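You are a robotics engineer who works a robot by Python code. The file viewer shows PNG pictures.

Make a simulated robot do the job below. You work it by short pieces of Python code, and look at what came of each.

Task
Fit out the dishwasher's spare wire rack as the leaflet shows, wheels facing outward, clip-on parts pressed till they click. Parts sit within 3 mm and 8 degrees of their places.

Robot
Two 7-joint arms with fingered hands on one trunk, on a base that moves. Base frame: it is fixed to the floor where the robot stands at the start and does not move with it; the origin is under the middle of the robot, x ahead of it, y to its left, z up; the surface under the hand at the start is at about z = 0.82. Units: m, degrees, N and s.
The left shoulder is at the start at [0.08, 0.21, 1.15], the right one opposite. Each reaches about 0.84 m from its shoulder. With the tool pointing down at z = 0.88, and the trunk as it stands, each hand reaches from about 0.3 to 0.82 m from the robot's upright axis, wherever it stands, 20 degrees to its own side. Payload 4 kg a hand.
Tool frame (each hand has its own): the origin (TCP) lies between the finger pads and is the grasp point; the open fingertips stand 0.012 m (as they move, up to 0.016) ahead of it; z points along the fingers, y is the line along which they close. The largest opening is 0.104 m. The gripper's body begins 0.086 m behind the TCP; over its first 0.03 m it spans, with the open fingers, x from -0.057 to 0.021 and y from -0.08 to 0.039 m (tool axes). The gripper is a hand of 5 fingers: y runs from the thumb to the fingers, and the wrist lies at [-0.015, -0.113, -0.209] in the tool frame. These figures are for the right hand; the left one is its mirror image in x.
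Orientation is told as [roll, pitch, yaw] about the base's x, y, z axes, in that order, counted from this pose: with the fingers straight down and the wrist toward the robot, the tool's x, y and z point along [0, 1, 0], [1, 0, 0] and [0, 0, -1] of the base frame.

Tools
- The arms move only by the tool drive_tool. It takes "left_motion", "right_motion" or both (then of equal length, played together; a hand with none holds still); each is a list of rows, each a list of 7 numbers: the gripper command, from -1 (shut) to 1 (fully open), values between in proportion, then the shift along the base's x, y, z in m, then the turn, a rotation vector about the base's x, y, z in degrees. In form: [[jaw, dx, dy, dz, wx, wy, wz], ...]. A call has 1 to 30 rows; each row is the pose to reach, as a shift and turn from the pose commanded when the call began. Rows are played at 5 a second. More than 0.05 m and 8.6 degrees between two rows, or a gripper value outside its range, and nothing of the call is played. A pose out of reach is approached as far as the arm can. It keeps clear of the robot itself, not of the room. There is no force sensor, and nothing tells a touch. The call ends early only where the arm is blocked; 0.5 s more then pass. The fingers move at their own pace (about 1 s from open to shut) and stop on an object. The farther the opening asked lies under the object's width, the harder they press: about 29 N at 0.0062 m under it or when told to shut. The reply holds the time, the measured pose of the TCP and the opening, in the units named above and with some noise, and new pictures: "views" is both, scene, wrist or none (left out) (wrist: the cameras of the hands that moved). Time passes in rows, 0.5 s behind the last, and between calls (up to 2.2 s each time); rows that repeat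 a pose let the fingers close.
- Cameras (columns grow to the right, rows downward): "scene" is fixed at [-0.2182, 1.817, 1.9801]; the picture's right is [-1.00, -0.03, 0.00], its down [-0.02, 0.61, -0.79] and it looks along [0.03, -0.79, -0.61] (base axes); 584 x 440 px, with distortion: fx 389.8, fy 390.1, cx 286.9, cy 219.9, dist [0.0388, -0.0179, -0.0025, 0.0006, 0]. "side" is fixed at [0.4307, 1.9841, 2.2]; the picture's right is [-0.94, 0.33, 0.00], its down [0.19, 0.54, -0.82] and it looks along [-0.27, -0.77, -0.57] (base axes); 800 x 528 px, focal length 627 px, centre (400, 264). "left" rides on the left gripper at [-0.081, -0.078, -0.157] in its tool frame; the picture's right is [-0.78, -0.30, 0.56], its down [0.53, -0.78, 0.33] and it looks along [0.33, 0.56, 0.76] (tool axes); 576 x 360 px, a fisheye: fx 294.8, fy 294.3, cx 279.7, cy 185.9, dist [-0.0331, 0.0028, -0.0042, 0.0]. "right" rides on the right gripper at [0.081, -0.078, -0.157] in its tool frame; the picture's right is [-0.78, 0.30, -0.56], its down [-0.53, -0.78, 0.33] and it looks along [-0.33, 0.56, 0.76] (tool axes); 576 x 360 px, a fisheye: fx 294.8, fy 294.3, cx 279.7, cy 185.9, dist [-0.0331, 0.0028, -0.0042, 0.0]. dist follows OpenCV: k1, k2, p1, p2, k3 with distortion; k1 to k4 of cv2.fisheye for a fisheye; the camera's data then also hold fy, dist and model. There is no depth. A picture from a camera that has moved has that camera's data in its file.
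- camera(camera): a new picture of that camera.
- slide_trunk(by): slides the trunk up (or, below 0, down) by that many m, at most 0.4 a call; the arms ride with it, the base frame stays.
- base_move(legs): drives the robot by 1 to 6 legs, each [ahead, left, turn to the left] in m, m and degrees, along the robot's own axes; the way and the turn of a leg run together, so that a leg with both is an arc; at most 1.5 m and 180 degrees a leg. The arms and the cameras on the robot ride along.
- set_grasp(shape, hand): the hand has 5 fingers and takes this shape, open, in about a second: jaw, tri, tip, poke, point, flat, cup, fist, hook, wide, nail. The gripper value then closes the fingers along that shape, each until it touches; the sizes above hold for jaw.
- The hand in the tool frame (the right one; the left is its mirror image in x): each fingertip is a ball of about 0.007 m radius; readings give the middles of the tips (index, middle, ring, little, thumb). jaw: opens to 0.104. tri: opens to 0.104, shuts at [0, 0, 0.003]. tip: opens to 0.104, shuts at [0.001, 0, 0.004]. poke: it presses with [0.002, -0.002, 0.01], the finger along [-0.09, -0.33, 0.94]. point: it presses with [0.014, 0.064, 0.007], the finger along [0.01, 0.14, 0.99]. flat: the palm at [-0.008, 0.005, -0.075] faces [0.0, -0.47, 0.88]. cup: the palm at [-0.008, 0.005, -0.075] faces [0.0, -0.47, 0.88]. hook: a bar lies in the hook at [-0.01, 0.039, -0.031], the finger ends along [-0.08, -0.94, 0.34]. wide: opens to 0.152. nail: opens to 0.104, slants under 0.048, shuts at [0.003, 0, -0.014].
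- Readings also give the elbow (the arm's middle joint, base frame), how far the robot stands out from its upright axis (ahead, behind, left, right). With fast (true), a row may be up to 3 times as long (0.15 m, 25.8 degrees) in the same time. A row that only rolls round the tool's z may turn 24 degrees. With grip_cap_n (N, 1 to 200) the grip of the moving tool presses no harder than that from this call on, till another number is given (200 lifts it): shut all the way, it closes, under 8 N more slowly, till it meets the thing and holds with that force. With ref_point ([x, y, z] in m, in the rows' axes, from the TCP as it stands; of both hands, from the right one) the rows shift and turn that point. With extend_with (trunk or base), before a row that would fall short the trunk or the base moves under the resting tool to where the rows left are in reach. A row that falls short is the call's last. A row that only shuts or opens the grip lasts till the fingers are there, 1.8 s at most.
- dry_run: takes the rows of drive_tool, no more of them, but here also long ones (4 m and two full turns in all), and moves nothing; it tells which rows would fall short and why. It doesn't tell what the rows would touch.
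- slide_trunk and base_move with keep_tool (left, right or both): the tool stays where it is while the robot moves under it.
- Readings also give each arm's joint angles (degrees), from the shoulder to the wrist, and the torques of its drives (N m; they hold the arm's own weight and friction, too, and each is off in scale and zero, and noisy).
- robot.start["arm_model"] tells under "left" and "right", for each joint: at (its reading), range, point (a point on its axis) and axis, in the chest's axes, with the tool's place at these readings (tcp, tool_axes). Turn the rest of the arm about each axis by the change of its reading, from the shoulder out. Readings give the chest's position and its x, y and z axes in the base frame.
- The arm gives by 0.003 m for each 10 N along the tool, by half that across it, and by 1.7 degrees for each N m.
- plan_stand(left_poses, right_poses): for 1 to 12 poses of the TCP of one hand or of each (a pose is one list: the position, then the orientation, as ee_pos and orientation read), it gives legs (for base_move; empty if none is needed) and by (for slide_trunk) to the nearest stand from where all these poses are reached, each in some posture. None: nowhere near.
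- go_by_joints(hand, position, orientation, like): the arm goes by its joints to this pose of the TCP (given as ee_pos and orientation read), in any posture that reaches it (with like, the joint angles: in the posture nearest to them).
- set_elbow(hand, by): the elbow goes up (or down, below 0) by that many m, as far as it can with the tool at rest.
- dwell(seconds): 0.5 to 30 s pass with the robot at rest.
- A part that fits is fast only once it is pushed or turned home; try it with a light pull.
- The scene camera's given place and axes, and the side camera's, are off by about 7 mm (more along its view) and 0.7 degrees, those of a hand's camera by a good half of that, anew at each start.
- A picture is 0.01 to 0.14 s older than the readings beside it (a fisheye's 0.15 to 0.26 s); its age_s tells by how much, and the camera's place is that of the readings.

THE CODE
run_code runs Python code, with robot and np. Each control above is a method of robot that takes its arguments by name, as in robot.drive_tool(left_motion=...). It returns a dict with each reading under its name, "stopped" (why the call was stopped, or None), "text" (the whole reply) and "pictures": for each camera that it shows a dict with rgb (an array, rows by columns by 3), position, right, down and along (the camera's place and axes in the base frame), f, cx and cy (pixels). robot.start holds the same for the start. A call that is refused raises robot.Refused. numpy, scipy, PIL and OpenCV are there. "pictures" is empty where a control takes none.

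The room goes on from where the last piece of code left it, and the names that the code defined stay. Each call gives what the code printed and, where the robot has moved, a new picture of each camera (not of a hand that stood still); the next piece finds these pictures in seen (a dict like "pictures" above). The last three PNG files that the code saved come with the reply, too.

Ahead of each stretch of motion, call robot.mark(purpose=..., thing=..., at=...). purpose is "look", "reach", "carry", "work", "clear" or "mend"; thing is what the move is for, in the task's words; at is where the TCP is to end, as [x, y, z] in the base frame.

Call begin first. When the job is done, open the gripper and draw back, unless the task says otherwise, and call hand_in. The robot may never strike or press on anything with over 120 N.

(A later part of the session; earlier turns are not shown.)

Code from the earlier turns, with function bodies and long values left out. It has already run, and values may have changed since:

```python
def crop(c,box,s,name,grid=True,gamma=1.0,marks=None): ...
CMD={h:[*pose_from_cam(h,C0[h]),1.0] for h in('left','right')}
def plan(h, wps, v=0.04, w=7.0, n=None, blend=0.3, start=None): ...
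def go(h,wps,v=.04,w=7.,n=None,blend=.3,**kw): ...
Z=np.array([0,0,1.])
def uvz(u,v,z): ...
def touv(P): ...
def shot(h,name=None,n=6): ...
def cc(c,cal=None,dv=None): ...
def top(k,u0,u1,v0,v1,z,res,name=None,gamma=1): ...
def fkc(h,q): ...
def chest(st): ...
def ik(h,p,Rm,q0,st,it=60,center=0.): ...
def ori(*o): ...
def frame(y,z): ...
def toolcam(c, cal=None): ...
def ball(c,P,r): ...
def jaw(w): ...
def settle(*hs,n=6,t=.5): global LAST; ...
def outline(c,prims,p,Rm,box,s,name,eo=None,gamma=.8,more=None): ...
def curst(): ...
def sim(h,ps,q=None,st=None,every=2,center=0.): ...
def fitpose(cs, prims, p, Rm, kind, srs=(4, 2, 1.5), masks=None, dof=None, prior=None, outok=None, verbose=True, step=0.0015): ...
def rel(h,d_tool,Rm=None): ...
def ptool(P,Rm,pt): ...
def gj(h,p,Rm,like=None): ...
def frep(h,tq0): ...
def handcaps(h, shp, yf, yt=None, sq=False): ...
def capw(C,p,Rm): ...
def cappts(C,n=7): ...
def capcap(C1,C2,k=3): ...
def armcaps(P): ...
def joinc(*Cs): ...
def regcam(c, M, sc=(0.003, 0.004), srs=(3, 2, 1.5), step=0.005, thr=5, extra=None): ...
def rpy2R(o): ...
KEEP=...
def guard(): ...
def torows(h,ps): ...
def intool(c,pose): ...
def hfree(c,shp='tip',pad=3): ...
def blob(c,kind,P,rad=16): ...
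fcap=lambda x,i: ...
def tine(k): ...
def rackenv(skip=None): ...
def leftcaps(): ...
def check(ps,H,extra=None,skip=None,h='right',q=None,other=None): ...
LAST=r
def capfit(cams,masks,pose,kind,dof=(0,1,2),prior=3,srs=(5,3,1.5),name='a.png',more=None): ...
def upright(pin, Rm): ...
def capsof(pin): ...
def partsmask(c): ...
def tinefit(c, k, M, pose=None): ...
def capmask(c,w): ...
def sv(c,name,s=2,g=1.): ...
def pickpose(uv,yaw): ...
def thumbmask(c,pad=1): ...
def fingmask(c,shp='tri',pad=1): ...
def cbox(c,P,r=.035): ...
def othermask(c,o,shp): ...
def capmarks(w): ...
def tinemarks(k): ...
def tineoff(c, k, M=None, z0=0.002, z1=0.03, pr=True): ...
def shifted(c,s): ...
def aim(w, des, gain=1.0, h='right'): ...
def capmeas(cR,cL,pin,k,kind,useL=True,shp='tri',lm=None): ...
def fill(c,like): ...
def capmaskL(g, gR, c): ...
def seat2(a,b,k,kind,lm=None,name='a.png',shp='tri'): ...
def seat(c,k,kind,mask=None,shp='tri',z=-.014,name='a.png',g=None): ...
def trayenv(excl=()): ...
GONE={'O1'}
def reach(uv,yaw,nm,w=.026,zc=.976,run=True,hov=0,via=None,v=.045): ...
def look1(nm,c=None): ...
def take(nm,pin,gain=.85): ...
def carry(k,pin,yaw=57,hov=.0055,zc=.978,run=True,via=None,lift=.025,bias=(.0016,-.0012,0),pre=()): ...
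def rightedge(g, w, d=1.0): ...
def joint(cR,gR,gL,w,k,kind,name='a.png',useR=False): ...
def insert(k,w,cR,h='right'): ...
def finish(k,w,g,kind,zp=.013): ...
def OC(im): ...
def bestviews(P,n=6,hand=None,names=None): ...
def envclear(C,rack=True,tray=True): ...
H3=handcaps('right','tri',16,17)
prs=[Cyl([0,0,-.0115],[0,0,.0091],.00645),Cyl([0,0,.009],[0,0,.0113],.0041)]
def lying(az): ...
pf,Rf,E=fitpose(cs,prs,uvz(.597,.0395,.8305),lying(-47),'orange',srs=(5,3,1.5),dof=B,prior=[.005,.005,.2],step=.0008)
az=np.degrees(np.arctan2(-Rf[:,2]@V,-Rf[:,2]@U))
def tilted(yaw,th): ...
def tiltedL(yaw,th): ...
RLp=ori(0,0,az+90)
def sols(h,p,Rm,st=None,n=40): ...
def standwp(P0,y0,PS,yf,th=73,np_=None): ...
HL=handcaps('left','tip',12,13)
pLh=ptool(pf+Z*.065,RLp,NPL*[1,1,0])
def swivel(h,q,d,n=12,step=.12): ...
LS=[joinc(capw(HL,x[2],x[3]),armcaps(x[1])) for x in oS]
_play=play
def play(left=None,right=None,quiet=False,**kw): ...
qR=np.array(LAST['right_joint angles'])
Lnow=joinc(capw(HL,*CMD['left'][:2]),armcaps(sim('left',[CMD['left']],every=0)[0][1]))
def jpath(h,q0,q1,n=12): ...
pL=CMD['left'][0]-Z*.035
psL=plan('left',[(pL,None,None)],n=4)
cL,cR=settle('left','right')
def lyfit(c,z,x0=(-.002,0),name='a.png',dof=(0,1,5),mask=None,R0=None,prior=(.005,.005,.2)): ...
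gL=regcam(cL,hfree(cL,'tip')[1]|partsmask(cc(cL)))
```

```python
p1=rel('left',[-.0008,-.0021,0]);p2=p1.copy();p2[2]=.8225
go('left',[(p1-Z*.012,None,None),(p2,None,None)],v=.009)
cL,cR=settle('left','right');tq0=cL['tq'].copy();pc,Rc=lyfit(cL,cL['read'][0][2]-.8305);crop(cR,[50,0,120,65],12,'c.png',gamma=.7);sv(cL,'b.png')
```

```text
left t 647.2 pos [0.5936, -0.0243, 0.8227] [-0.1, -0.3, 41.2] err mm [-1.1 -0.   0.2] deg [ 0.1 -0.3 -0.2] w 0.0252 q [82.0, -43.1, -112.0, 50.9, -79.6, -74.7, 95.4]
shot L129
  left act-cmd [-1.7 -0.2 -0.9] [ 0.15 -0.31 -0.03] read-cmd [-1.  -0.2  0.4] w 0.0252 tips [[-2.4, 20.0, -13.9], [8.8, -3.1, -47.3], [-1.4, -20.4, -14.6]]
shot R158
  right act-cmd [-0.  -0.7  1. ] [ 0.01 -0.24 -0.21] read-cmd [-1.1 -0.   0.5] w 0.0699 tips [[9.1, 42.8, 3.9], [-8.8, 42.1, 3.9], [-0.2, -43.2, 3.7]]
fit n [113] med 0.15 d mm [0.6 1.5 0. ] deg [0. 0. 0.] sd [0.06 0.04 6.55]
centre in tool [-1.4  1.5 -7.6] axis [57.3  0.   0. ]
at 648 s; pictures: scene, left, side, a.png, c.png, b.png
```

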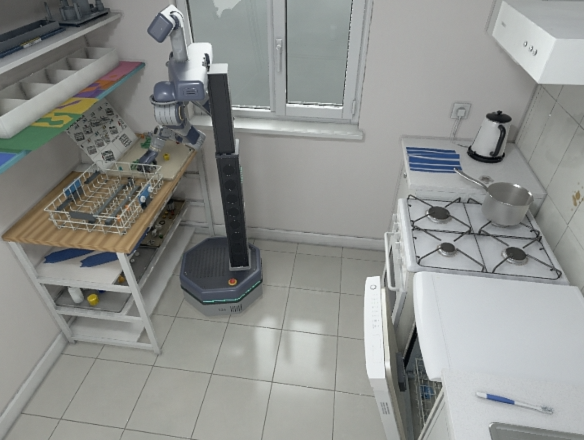

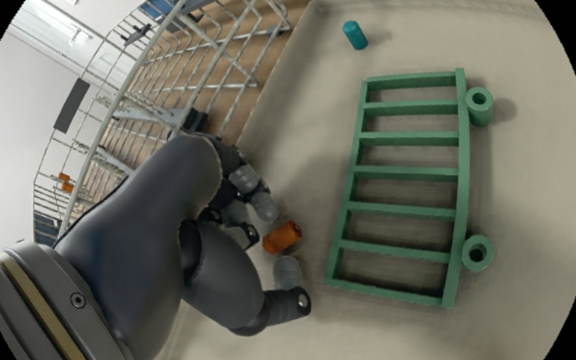

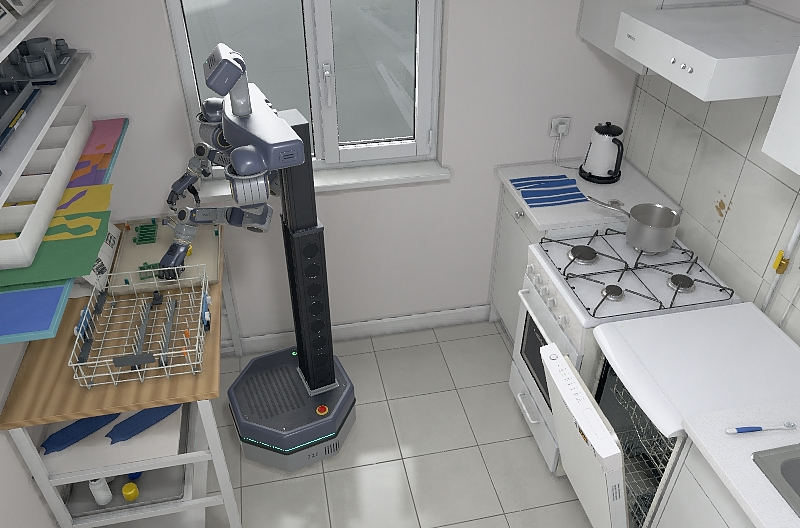

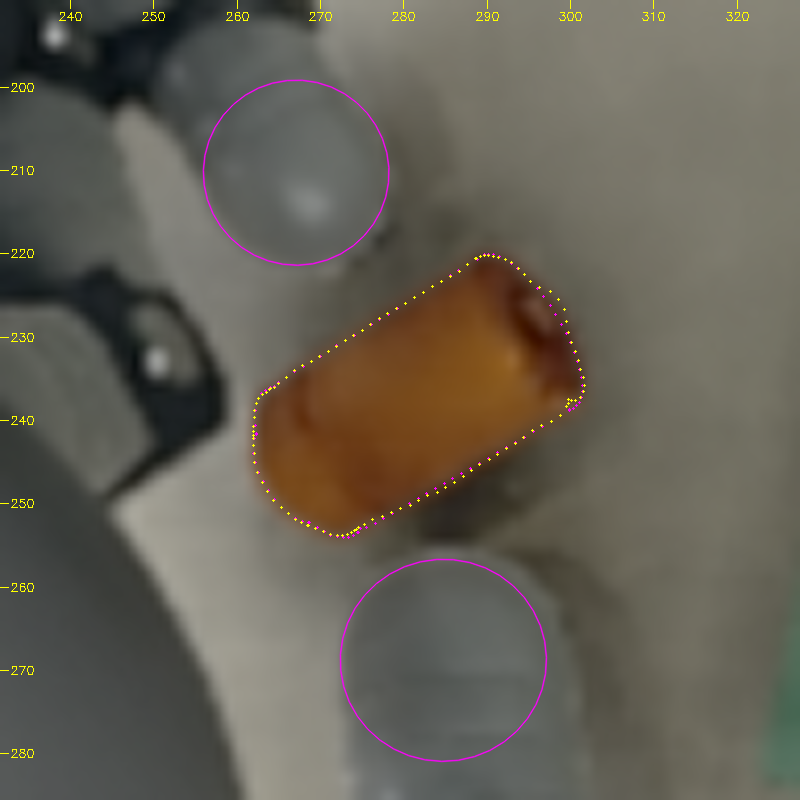

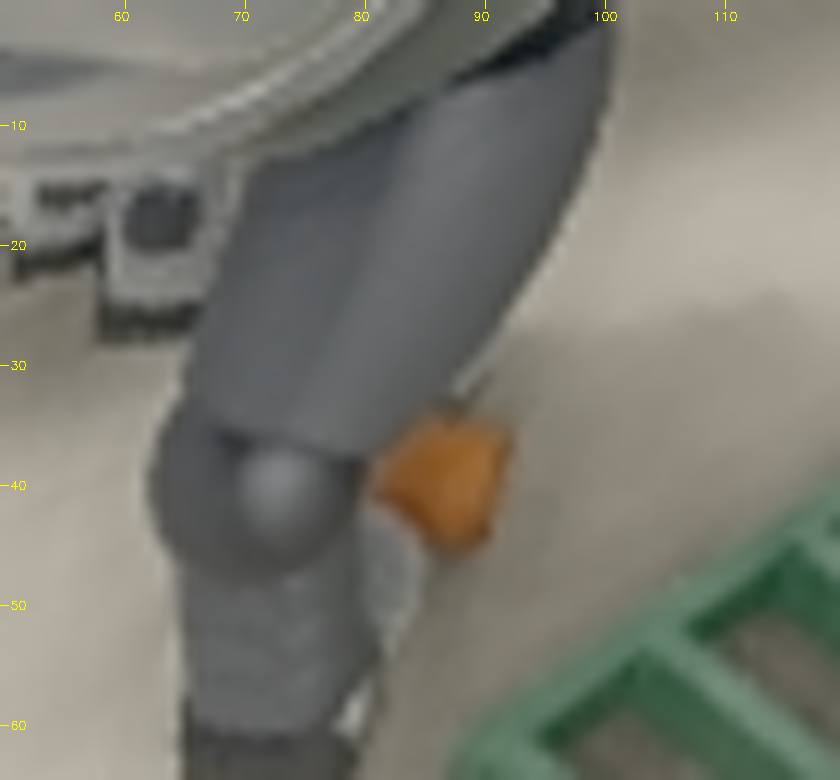

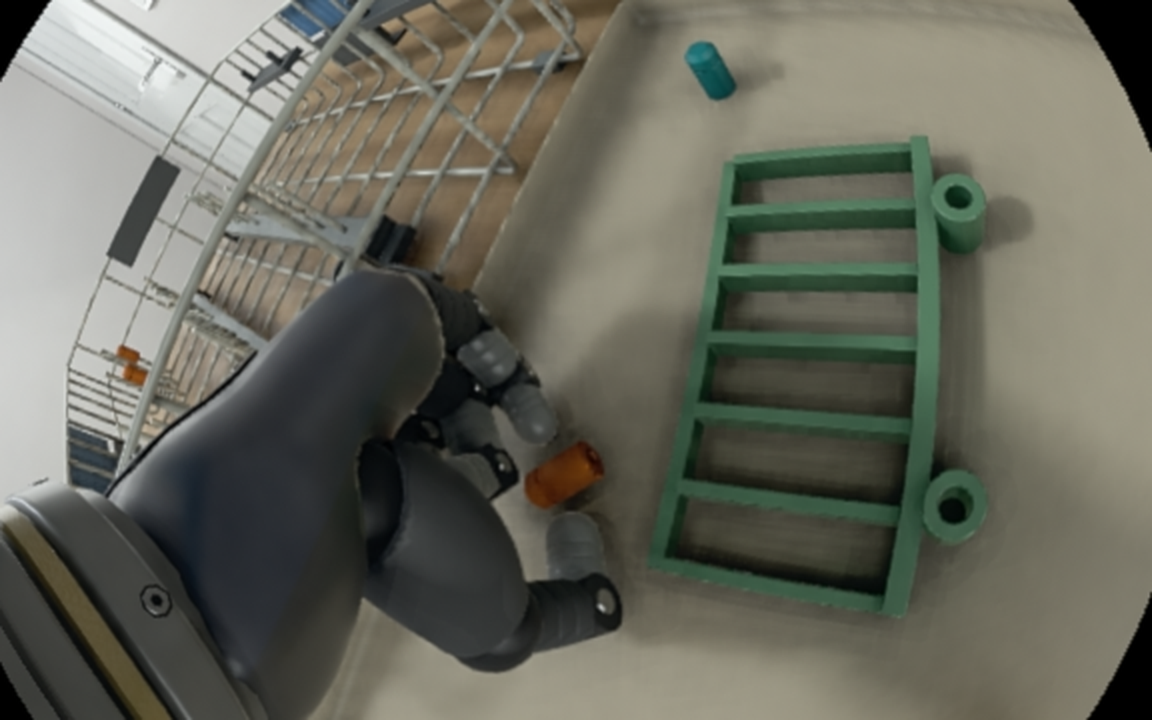

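```python
p1=rel('left',[.0008,.0011,.0055]);go('left',[(p1,None,None)],n=3,quiet=True);F=frep('left',tq0)
for i in range(3):
    if F[2]>1.6: break
    go('left',[(CMD['left'][0]-Z*.0015,None,None)],n=1,quiet=True);F=frep('left',tq0)
cL=settle('left');F=frep('left',tq0);print(CMD['left'][0],cL['read'][0]);pc,Rc=lyfit(cL,cL['read'][0][2]-.8305)
```

```text
F(a,b,z) [ 0.1 -0.   1.8] err [-1.4 -0.8  0.1] w 0.0252
shot L130
  left act-cmd [-0.5  0.5  1.1] [ 0.14 -0.28 -0.  ] read-cmd [-1.6 -0.5  0.1] w 0.0252 tips [[-2.4, 20.0, -13.9], [8.8, -3.1, -47.3], [-1.4, -20.4, -14.6]]
  F(a,b,z) [0.3 0.1 2.2] err [-1.5 -0.7  0.1] w 0.0252
[ 0.59498213 -0.02293099  0.817     ] [ 0.5934 -0.0234  0.8171]
fit n [113] med 0.27 d mm [-1.2  0.6  0. ] deg [ 0.   0.  -0.7] sd [0.08 0.05 8.09]
centre in tool [ -3.2   0.6 -13.4] axis [57.3 -0.7  0. ]
at 649 s; pictures: scene, left, side, a.png
```

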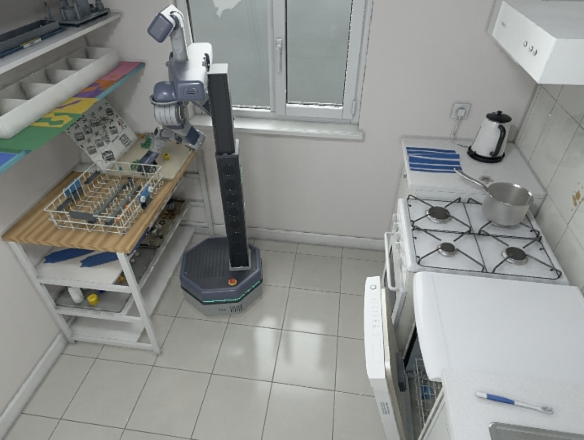

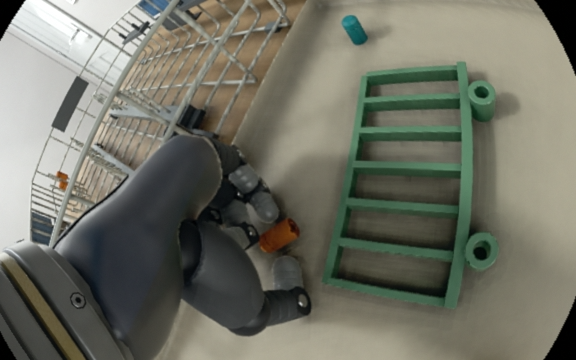

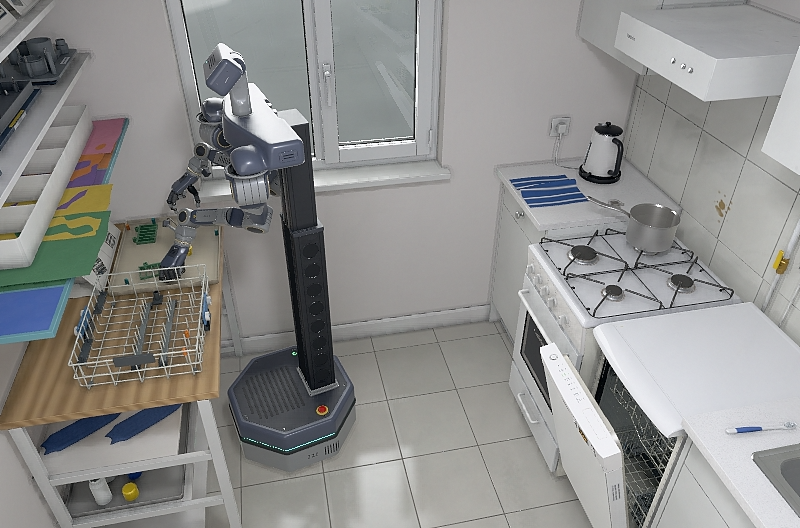

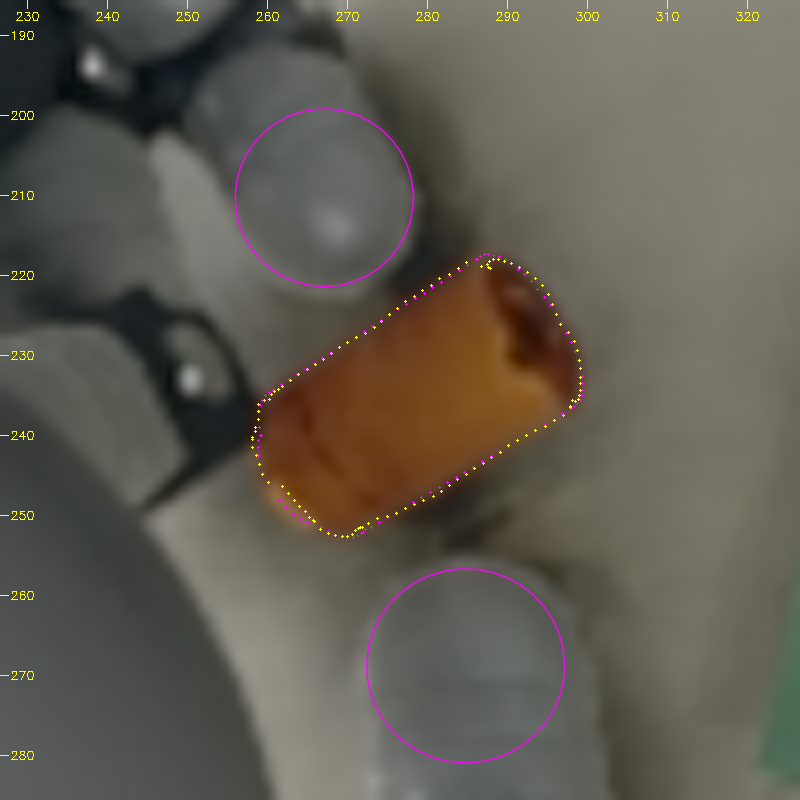

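```python
p1=CMD['left'][0]-Z*.0008;R1=CMD['left'][1]
play(left=[[p1,R1,jaw(.025)],[p1,R1,-1]],grip_cap_n=5);frep('left',tq0)
c1=shot('left');c1['tips']=np.array(LAST['left_fingertips']);print(c1['tips'][[0,4]]*1e3)
lyfit(c1,-.0138,dof=(0,1,5),name='a.png',mask=thumbmask(c1));crop(c1,[240,190,330,280],9,'b.png',gamma=.6)
```

```text
left t 649.9 pos [0.5932, -0.0232, 0.817] [-0.2, -0.2, 41.4] err mm [-1.8 -0.3  0.8] deg [-0.  -0.3 -0. ] w 0.014 q [82.1, -42.6, -111.9, 50.4, -79.6, -74.2, 96.1]
  F(a,b,z) [0.2 0.3 3.4] err [-1.7 -0.5  0.8] w 0.014
shot L131
[[ -3.6  11.8 -13.8]
 [ -2.3 -15.3 -14.6]]
fit n [111] med 0.23 d mm [-1.7  0.1  0. ] deg [ 0.   0.  -0.7] sd [0.07 0.05 7.07]
centre in tool [ -3.7   0.1 -13.8] axis [57.3 -0.7  0. ]
at 650 s; pictures: scene, left, side, a.png, b.png
```

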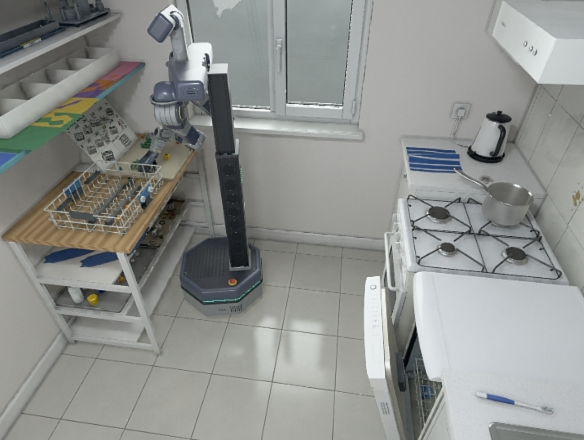

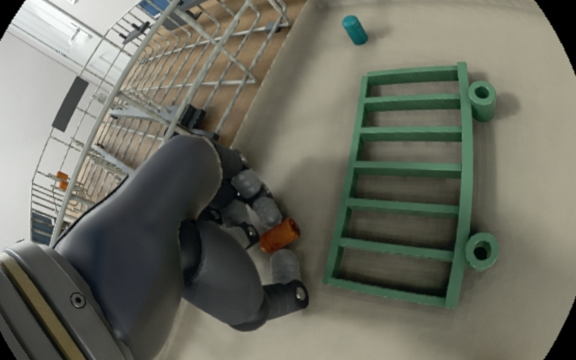

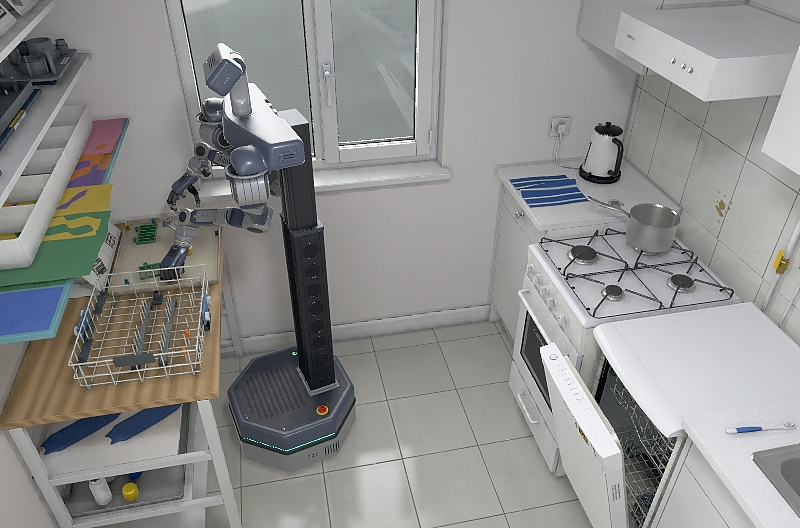

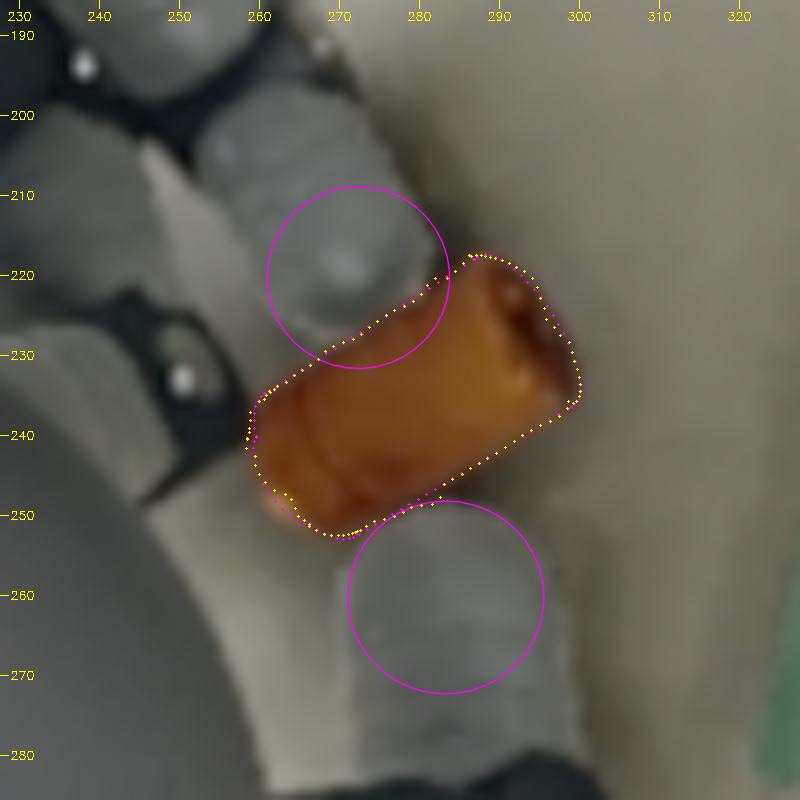

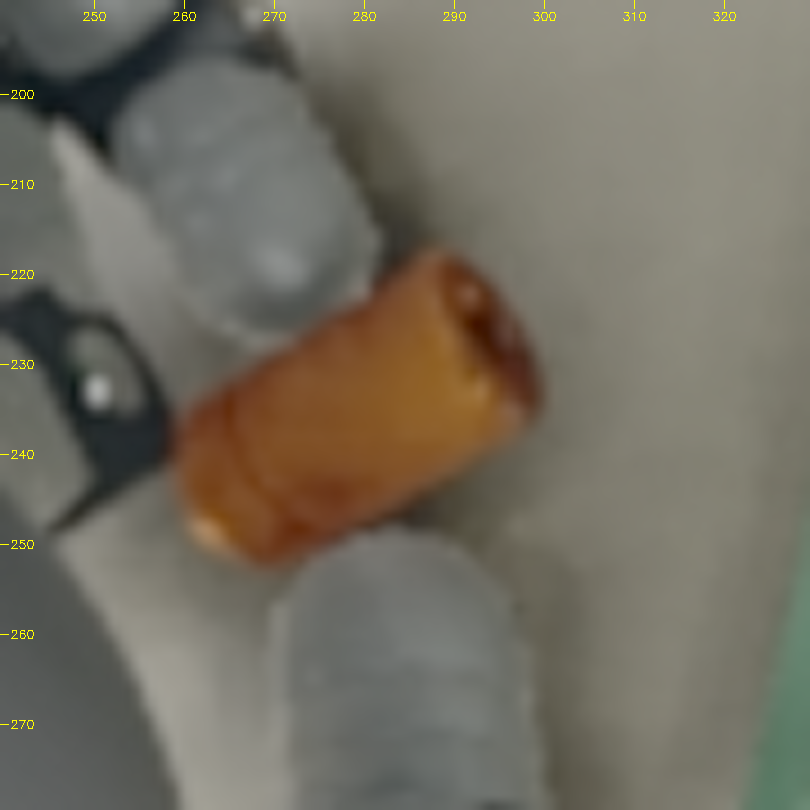

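```python
def nailcaps(h,y=13):
    C=handcaps(h,'tip',y,y);n,A,B,r=list(C[0]),C[1].copy(),C[2].copy(),C[3].copy();m=np.array([1 if h=='right' else -1,1,1])*1e-3
    S={'th0':((2,-y,-14),(1,-y-23,-21)),'th1':((1,-y-23,-21),(-2,-44,-55)),'thIP':((1,-y-23,-21),)*2,'ix0':((3,y,-14),(3,y+15,-22)),'ix1':((3,y+15,-22),(6,y+24,-45)),'ix2':((6,y+24,-45),(11,27,-76))}
    for k,(a,b) in S.items(): i=n.index(k);A[i]=np.array(a)*m;B[i]=np.array(b)*m
    return n,A,B,r
NPL=np.array([-.0037,0,-.014]);HNL=nailcaps('left');P0=CMD['left'][0]+CMD['left'][1]@NPL;PS=uvz(.56,.0,.8405);yf=-68
def standwp(P0,y0,PS,yf,th=74):
    wp=[]
    for f,t_,dz in((0,0,.016),(.4,6,.024),(.75,32,.026),(.95,60,.018),(1,th,.008),(1,th,0)):
        Rm=tiltedL(y0+(yf-y0)*f,t_);P=P0+(PS-P0)*f;P[2]=(P0[2] if f<.5 else PS[2])+dz;wp.append((ptool(P,Rm,NPL),Rm,None)+((.008,) if f==0 or dz==0 else ()))
    return wp
psS=plan('left',standwp(P0,az+90,PS,yf),v=.03,w=8);oS=sim('left',psS,every=4,center=0)
shelfA=(['shelfA']*3,np.array([uvz(.584,.002,.828),uvz(.584,.002,.828),uvz(.594,-.064,.828)]),np.array([uvz(.71,.022,.828),uvz(.594,-.064,.828),uvz(.726,-.043,.828)]),np.array([.005]*3))
GONE|={'O0'};E=joinc(trayenv(),shelfA,rackenv());Rn=joinc(capw(H3,*CMD['right'][:2]),armcaps(sim('right',[CMD['right']],every=0)[0][1]))
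for i,x in enumerate(oS):
    A=joinc(capw(HNL,x[2],x[3]),armcaps(x[1]));P,r_,ix=cappts(A,6);T=touv(P);tb=np.linalg.norm(np.maximum(np.maximum(np.array([.42,-.47,.76])-T,T-np.array([1.1,.62,.824])),0),axis=1)-r_
    if i%3==0 or i==len(oS)-1: print(i,capcap(A,E,2),'table %.0f'%(tb.min()*1e3),capcap(A,Rn,1))
d=robot.dry_run(left_motion=torows('left',psS));print(len(psS),d['text'])
```

```text
0 [0.594 0.042 0.818] [  83.  -43. -112.   49.  -80.  -74.   96.] err 0.1 m 23 el [0.26 0.13 1.1 ] wr [ 0.51 -0.03  1.03]
4 [0.59  0.037 0.835] [  77.  -40. -112.   59.  -75.  -70.   79.] err 0.0 m 26 el [0.24 0.15 1.08] wr [ 0.49 -0.02  1.04]
8 [0.583 0.029 0.841] [  69.  -32. -111.   70.  -62.  -61.   48.] err 0.0 m 34 el [0.22 0.19 1.06] wr [0.47 0.01 1.05]
12 [0.578 0.022 0.851] [  65.  -27. -117.   73.  -60.  -57.   25.] err 0.0 m 30 el [0.22 0.21 1.05] wr [0.44 0.01 1.05]
16 [0.575 0.015 0.856] [  60.  -19. -123.   72.  -66.  -53.   13.] err 0.0 m 24 el [0.22 0.25 1.03] wr [0.4  0.01 1.02]
20 [0.574 0.007 0.851] [  57.  -12. -132.   63.  -91.  -48.   24.] err 0.0 m 15 el [0.23 0.29 1.02] wr [0.36 0.03 0.95]
23 [0.573 0.005 0.84 ] [  60.  -12. -135.   56. -104.  -49.   33.] err 0.0 m 12 el [0.24 0.29 1.02] wr [0.35 0.04 0.91]
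0 [('th1', 'shelfA', 6.4), ('th1', 'shelfA', 6.4)] table -0 [('fore', 'cam', 133.8)]
3 [('th0', 'shelfA', 18.6), ('th0', 'shelfA', 18.6)] table 15 [('cam', 'palm', 127.1)]
6 [('th0', 'shelfA', 21.8), ('th0', 'shelfA', 21.8)] table 19 [('cam', 'palm', 128.1)]
9 [('ix0', 'shelfA', 21.2), ('ix0', 'shelfA', 23.3)] table 24 [('cam', 'cam', 134.5)]
12 [('ix0', 'shelfA', 23.4), ('ix0', 'shelfA', 23.6)] table 30 [('cam', 'cam', 147.3)]
15 [('ix0', 'shelfA', 26.1), ('ix0', 'shelfA', 26.1)] table 34 [('fore', 'upper', 154.8)]
18 [('ix0', 'shelfA', 24.1), ('ix0', 'shelfA', 24.8)] table 29 [('fore', 'elbow', 161.1)]
21 [('ix0', 'shelfA', 17.1), ('ix0', 'shelfA', 19.1)] table 17 [('fore', 'elbow', 182.9)]
23 [('wrist', 'wall', 11.2), ('ix0', 'shelfA', 12.4)] table 10 [('fore', 'elbow', 187.8)]
24 every row is in reach
left fingertips at the last pose, as now bent (base frame): [[0.559, -0.071, 0.839], [0.528, -0.063, 0.861], [0.524, -0.061, 0.878], [0.521, -0.061, 0.891], [0.552, -0.045, 0.841]]
at 650 s; pictures: scene, side
```

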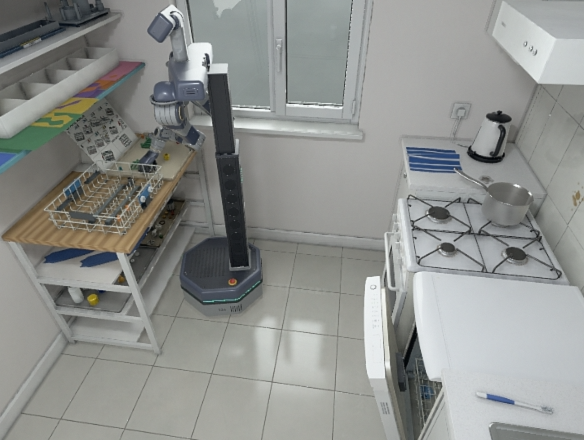

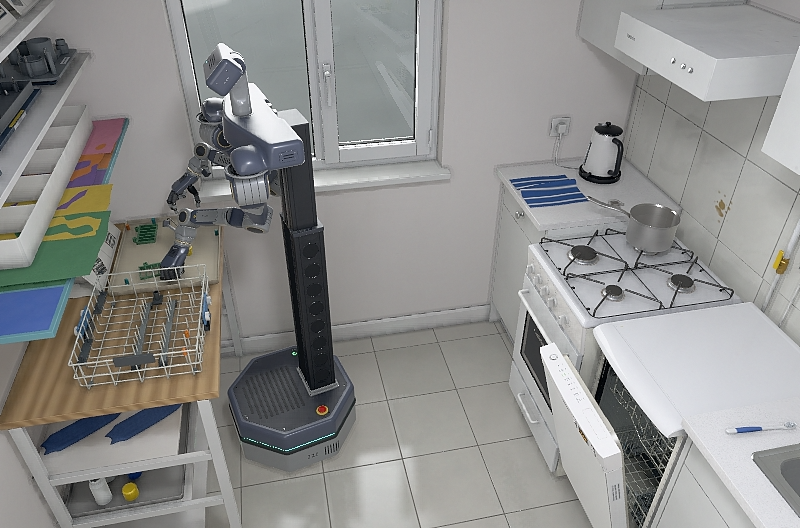

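```python
PS=uvz(.554,.018,.8405);wp=standwp(P0,az+90,PS,yf)
robot.mark(purpose='mend',thing='orange cap that fell over in the tray',at=wp[-1][0].tolist())
go('left',[(CMD['left'][0]+Z*.014,None,None)],n=3)
c1=shot('left',n=3);c1['tips']=np.array(LAST['left_fingertips']);print(c1['tips'][[0,4]]*1e3)
pc,Rc=lyfit(c1,-.0138,x0=(-.0037,0),dof=(0,1,5),name='a.png',mask=thumbmask(c1))
ok=LAST['left_grip_width']>.006 and np.linalg.norm(pc[:2]-[-.0037,0])<.0022;print('ok',ok)
if ok:
    ps=plan('left',wp[1:],v=.03,w=8);play(left=ps)
    cL,cR=settle('left','right');pc,Rc=lyfit(cL,-.0138,x0=pc[:2],dof=(0,1,4,5),prior=(.005,.005,.1,.2),name='b.png',mask=thumbmask(cL));sv(cL,'c.png')
```

```text
left t 651.0 pos [0.5934, -0.0217, 0.8304] [-0.2, -0.2, 41.3] err mm [-1.6  1.2  0.2] deg [-0.  -0.3 -0.1] w 0.0075 q [80.8, -43.0, -111.4, 53.4, -79.2, -75.4, 93.8]
shot L132
[[ -3.5  10.  -14. ]
 [ -2.5 -13.7 -15. ]]
fit n [88] med 0.31 d mm [-0.2 -2.8  0. ] deg [0.  0.  2.3] sd [0.08 0.06 8.6 ]
centre in tool [ -3.9  -2.8 -13.8] axis [57.3  2.3  0. ]
ok False
at 651 s; pictures: scene, left, side, a.png
```

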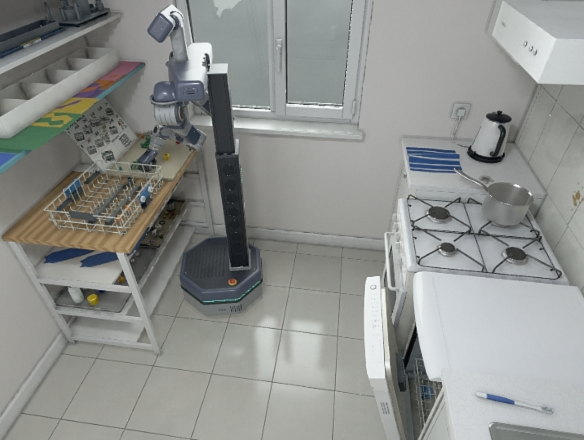

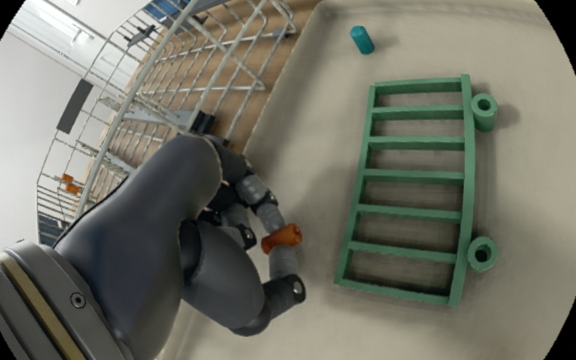

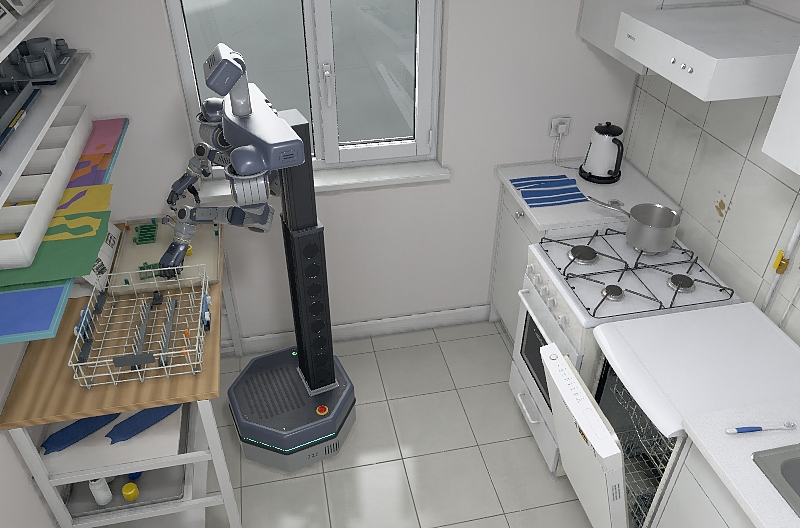

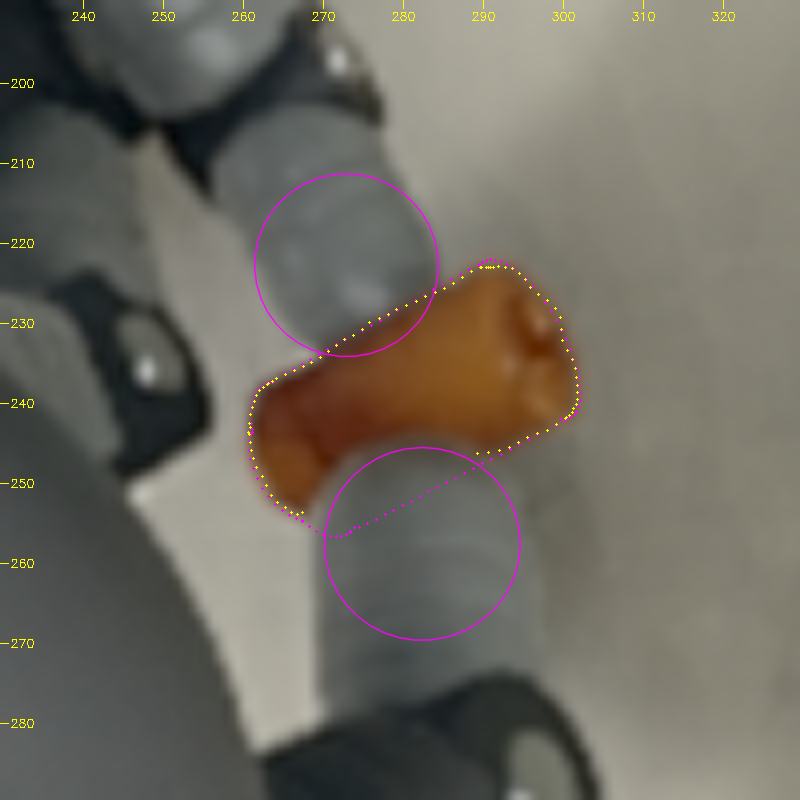

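```python
for i in range(2):
    c1=settle('left');pc,Rc=lyfit(c1,-.012,x0=(-.003,-.0018),dof=(0,1,5),name='ab'[i]+'.png',mask=thumbmask(c1))
```

```text
shot L133
  left act-cmd [-0.2  1.4 -0.5] [ 0.16 -0.25 -0.06] read-cmd [-1.5  1.   0.1] w 0.0075 tips [[-2.8, 10.2, -14.1], [8.7, -3.4, -56.7], [-2.5, -13.7, -15.0]]
fit n [89] med 0.20 d mm [ 0.1 -0.2  0. ] deg [0.  0.  2.2] sd [0.06 0.06 7.46]
centre in tool [ -2.9  -2.  -12. ] axis [57.3  2.2  0. ]
shot L134
  left act-cmd [-0.2  1.5 -0.6] [ 0.16 -0.25 -0.06] read-cmd [-1.5  1.1  0.1] w 0.0075 tips [[-2.8, 10.2, -14.1], [8.7, -3.4, -56.7], [-2.5, -13.7, -15.0]]
fit n [89] med 0.19 d mm [ 0.1 -0.2  0. ] deg [0.  0.  2.2] sd [0.06 0.06 7.45]
centre in tool [ -2.9  -2.  -12. ] axis [57.3  2.2  0. ]
at 652 s; pictures: scene, side, a.png, b.png
```

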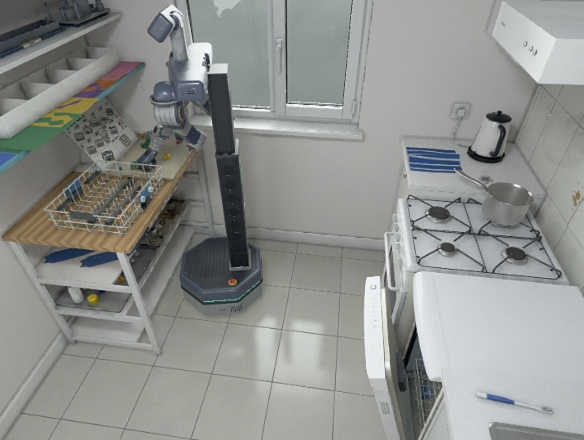

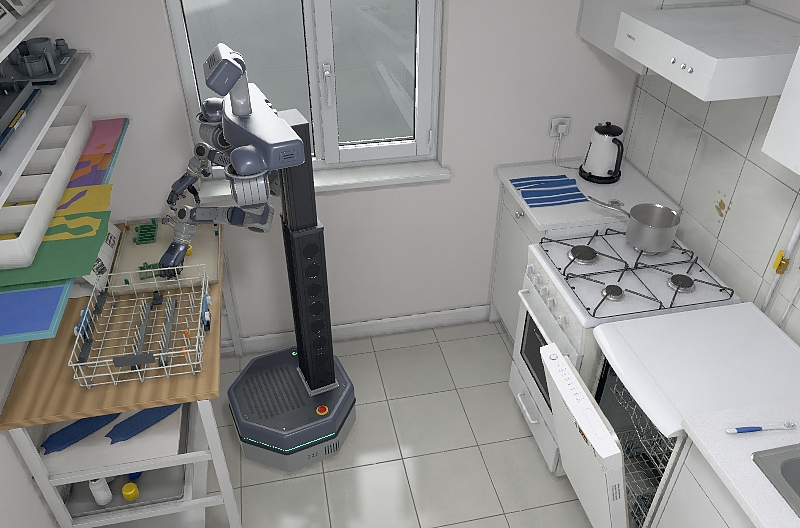

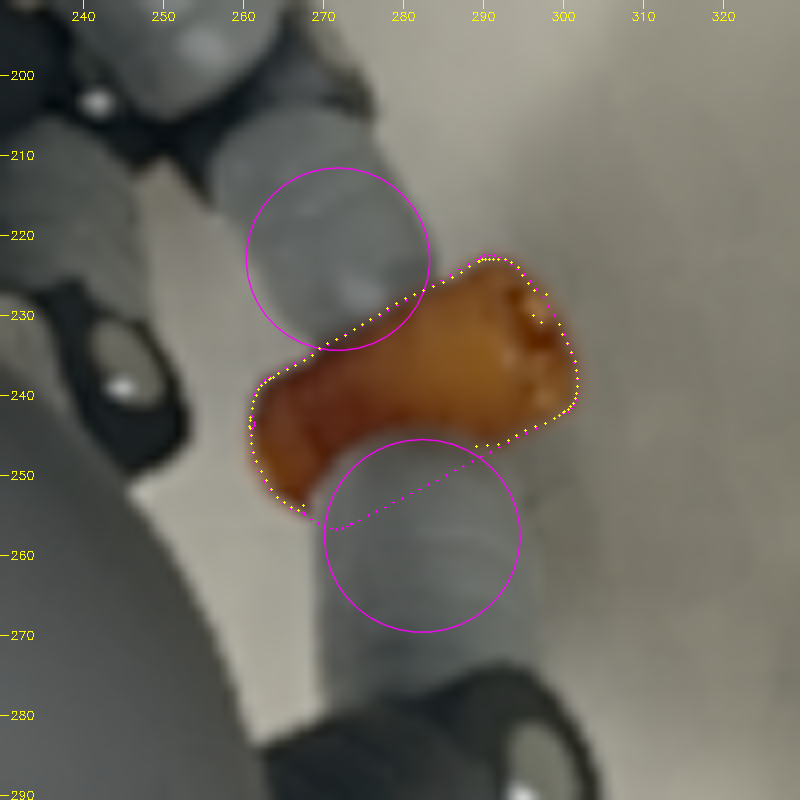

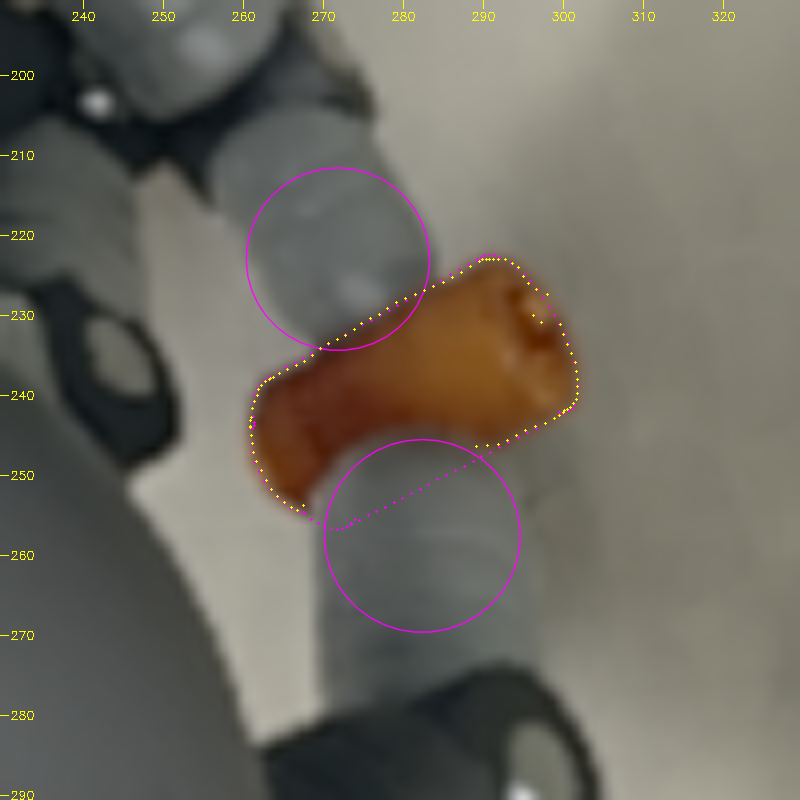

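```python
NPL=pc.copy();PS=uvz(.554,.018,.8405);wp=standwp(P0,az+90,PS,yf)
ps=plan('left',wp[1:],v=.03,w=8);d=robot.dry_run(left_motion=torows('left',ps));print(d['text'][:40])
if d['text'].startswith('every'):
    play(left=ps)
    cL,cR=settle('left','right');pc,Rc=lyfit(cL,-.012,x0=pc[:2],dof=(0,1,4,5),prior=(.005,.005,.1,.2),name='b.png',mask=thumbmask(cL));sv(cL,'c.png');crop(cR,[20,10,130,100],9,'a.png',gamma=.7)
```

```text
every row is in reach
left fingertips at
left t 657.4 pos [0.565, -0.0401, 0.8398] [74.0, 0.0, -74.2] err mm [-0.1  0.5 -0.2] deg [ 0. -0.  0.] w 0.0082 q [46.0, -9.6, -121.6, 59.2, -103.9, -49.8, 32.7]
shot L135
  left act-cmd [ 0.1  0.4 -2.1] [-0.18 -0.04 -0.09] read-cmd [-0.2  0.3 -0.4] w 0.0082 tips [[-4.8, 8.3, -13.7], [8.7, -3.4, -56.7], [-2.5, -13.7, -15.0]]
shot R159
  right act-cmd [-0.2 -0.7  0.9] [ 0.02 -0.25 -0.21] read-cmd [-1.3 -0.1  0.5] w 0.0699 tips [[9.1, 42.8, 3.9], [-8.8, 42.1, 3.9], [-0.2, -43.2, 3.7]]
fit n [0] med nan d mm [0. 0. 0.] deg [0. 0. 0.] sd [  5.   5. 100. 200.]
centre in tool [ -2.9  -2.  -12. ] axis [57.3  0.   0. ]
at 658 s; pictures: scene, left, side, b.png, c.png, a.png
```

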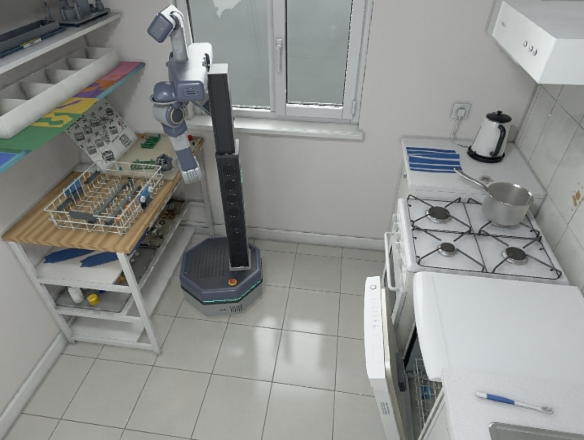

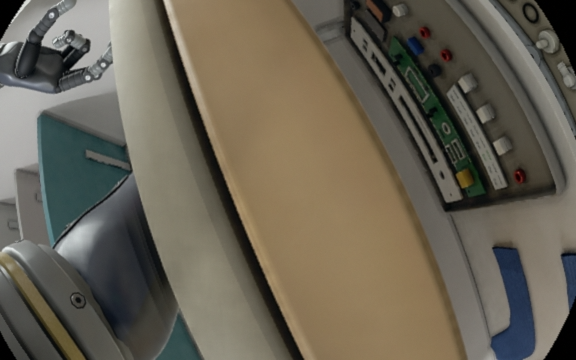

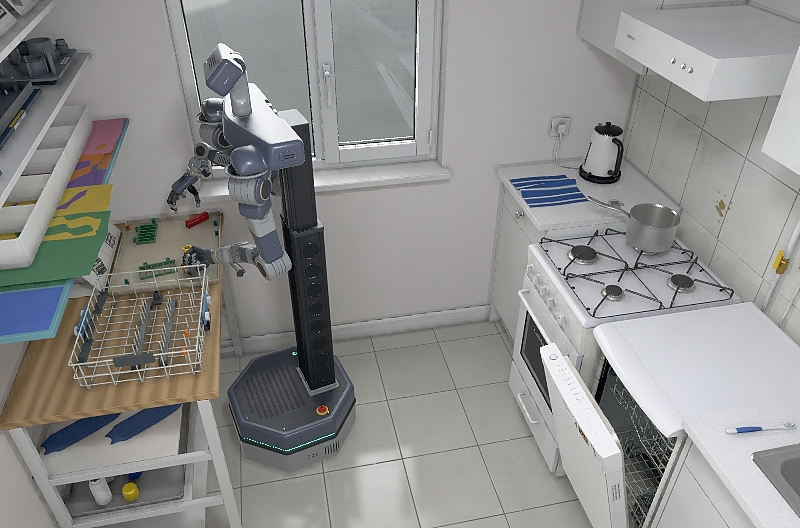

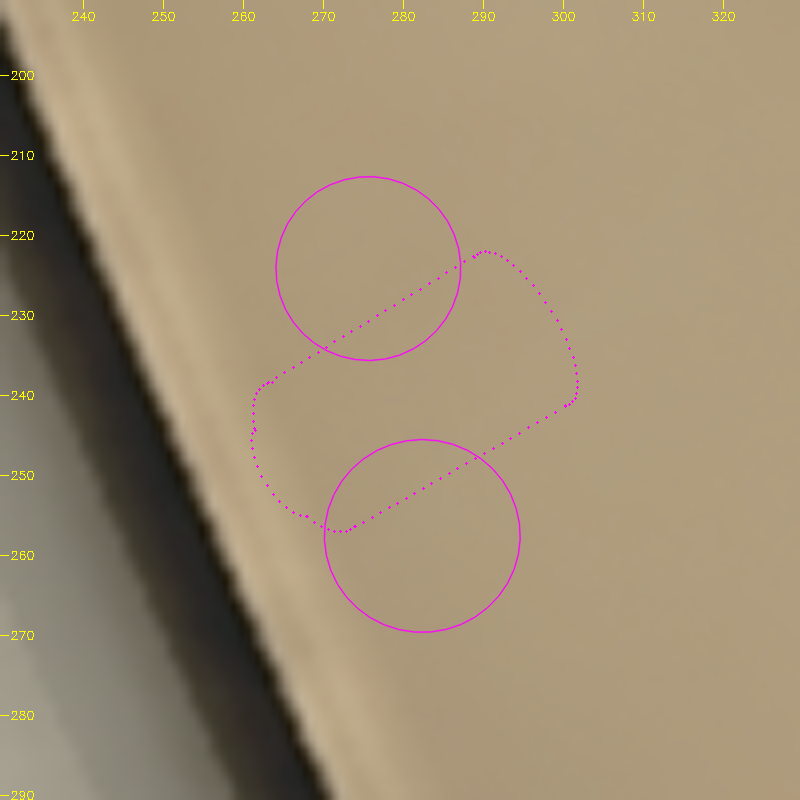

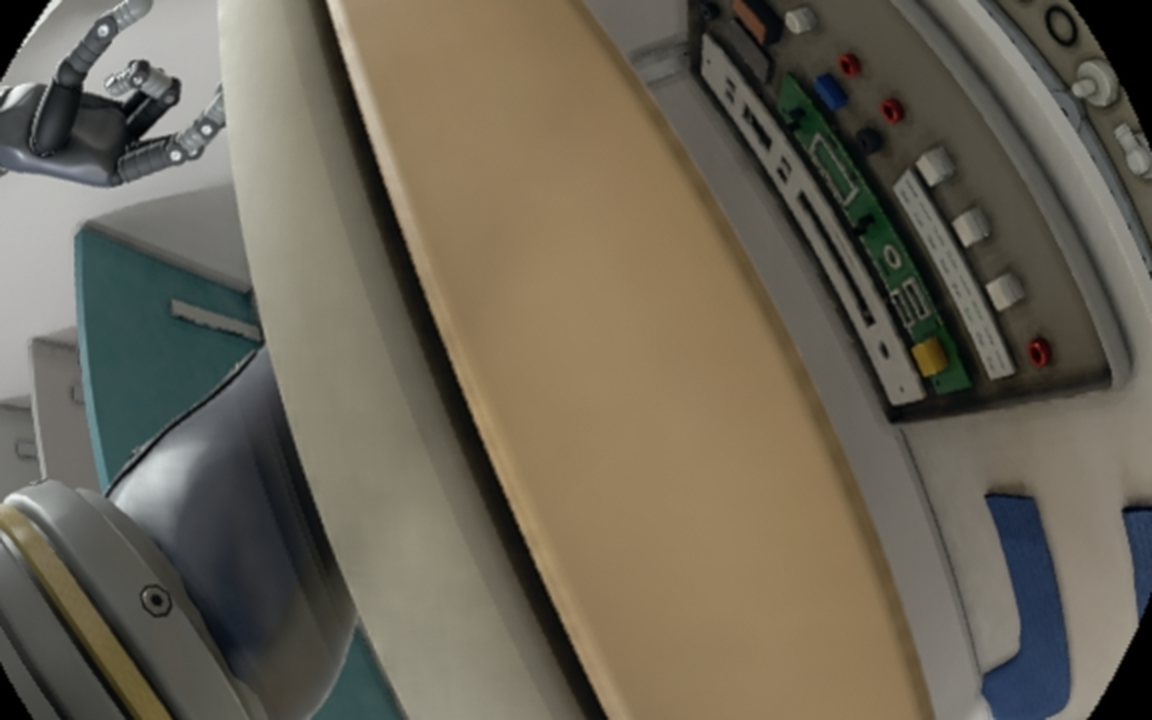

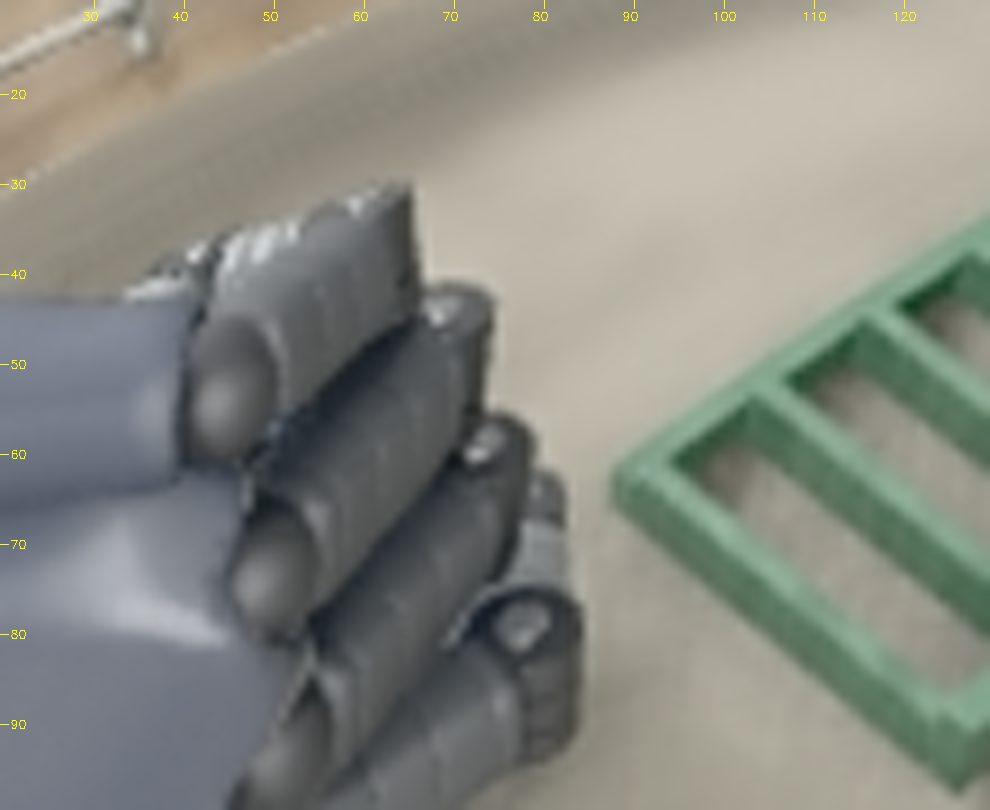

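```python
tq0=cL['tq'].copy();z0=CMD['left'][0][2]
go('left',[(CMD['left'][0]-Z*.003,None,None)],n=2,quiet=True);F=frep('left',tq0)
for i in range(4):
    if F[2]>2.2: break
    go('left',[(CMD['left'][0]-Z*.0012,None,None)],n=1,quiet=True);print(round((CMD['left'][0][2]-z0)*1e3,1),end='');F=frep('left',tq0);print(np.array(LAST['left_fingertips'])[[0,4]]*1e3)
d=shot('side',n=8);crop(d,[170,245,215,285],20,'a.png',gamma=.8)
```

```text
F(a,b,z) [-1.2  0.6  1.1] err [-0.8 -0.7  0.2] w 0.0082
-4.2  F(a,b,z) [ 0.5 -1.   2.2] err [-1.5  0.5  1.3] w 0.0083
[[ -4.    8.9 -14.6]
 [ -2.5 -13.7 -15. ]]
-5.4  F(a,b,z) [-0.1 -1.4  3.8] err [-1.2  0.1  0.5] w 0.009
[[ -4.    8.9 -14.6]
 [ -2.5 -13.7 -15. ]]
shot D2
at 659 s; pictures: scene, left, side, a.png
```

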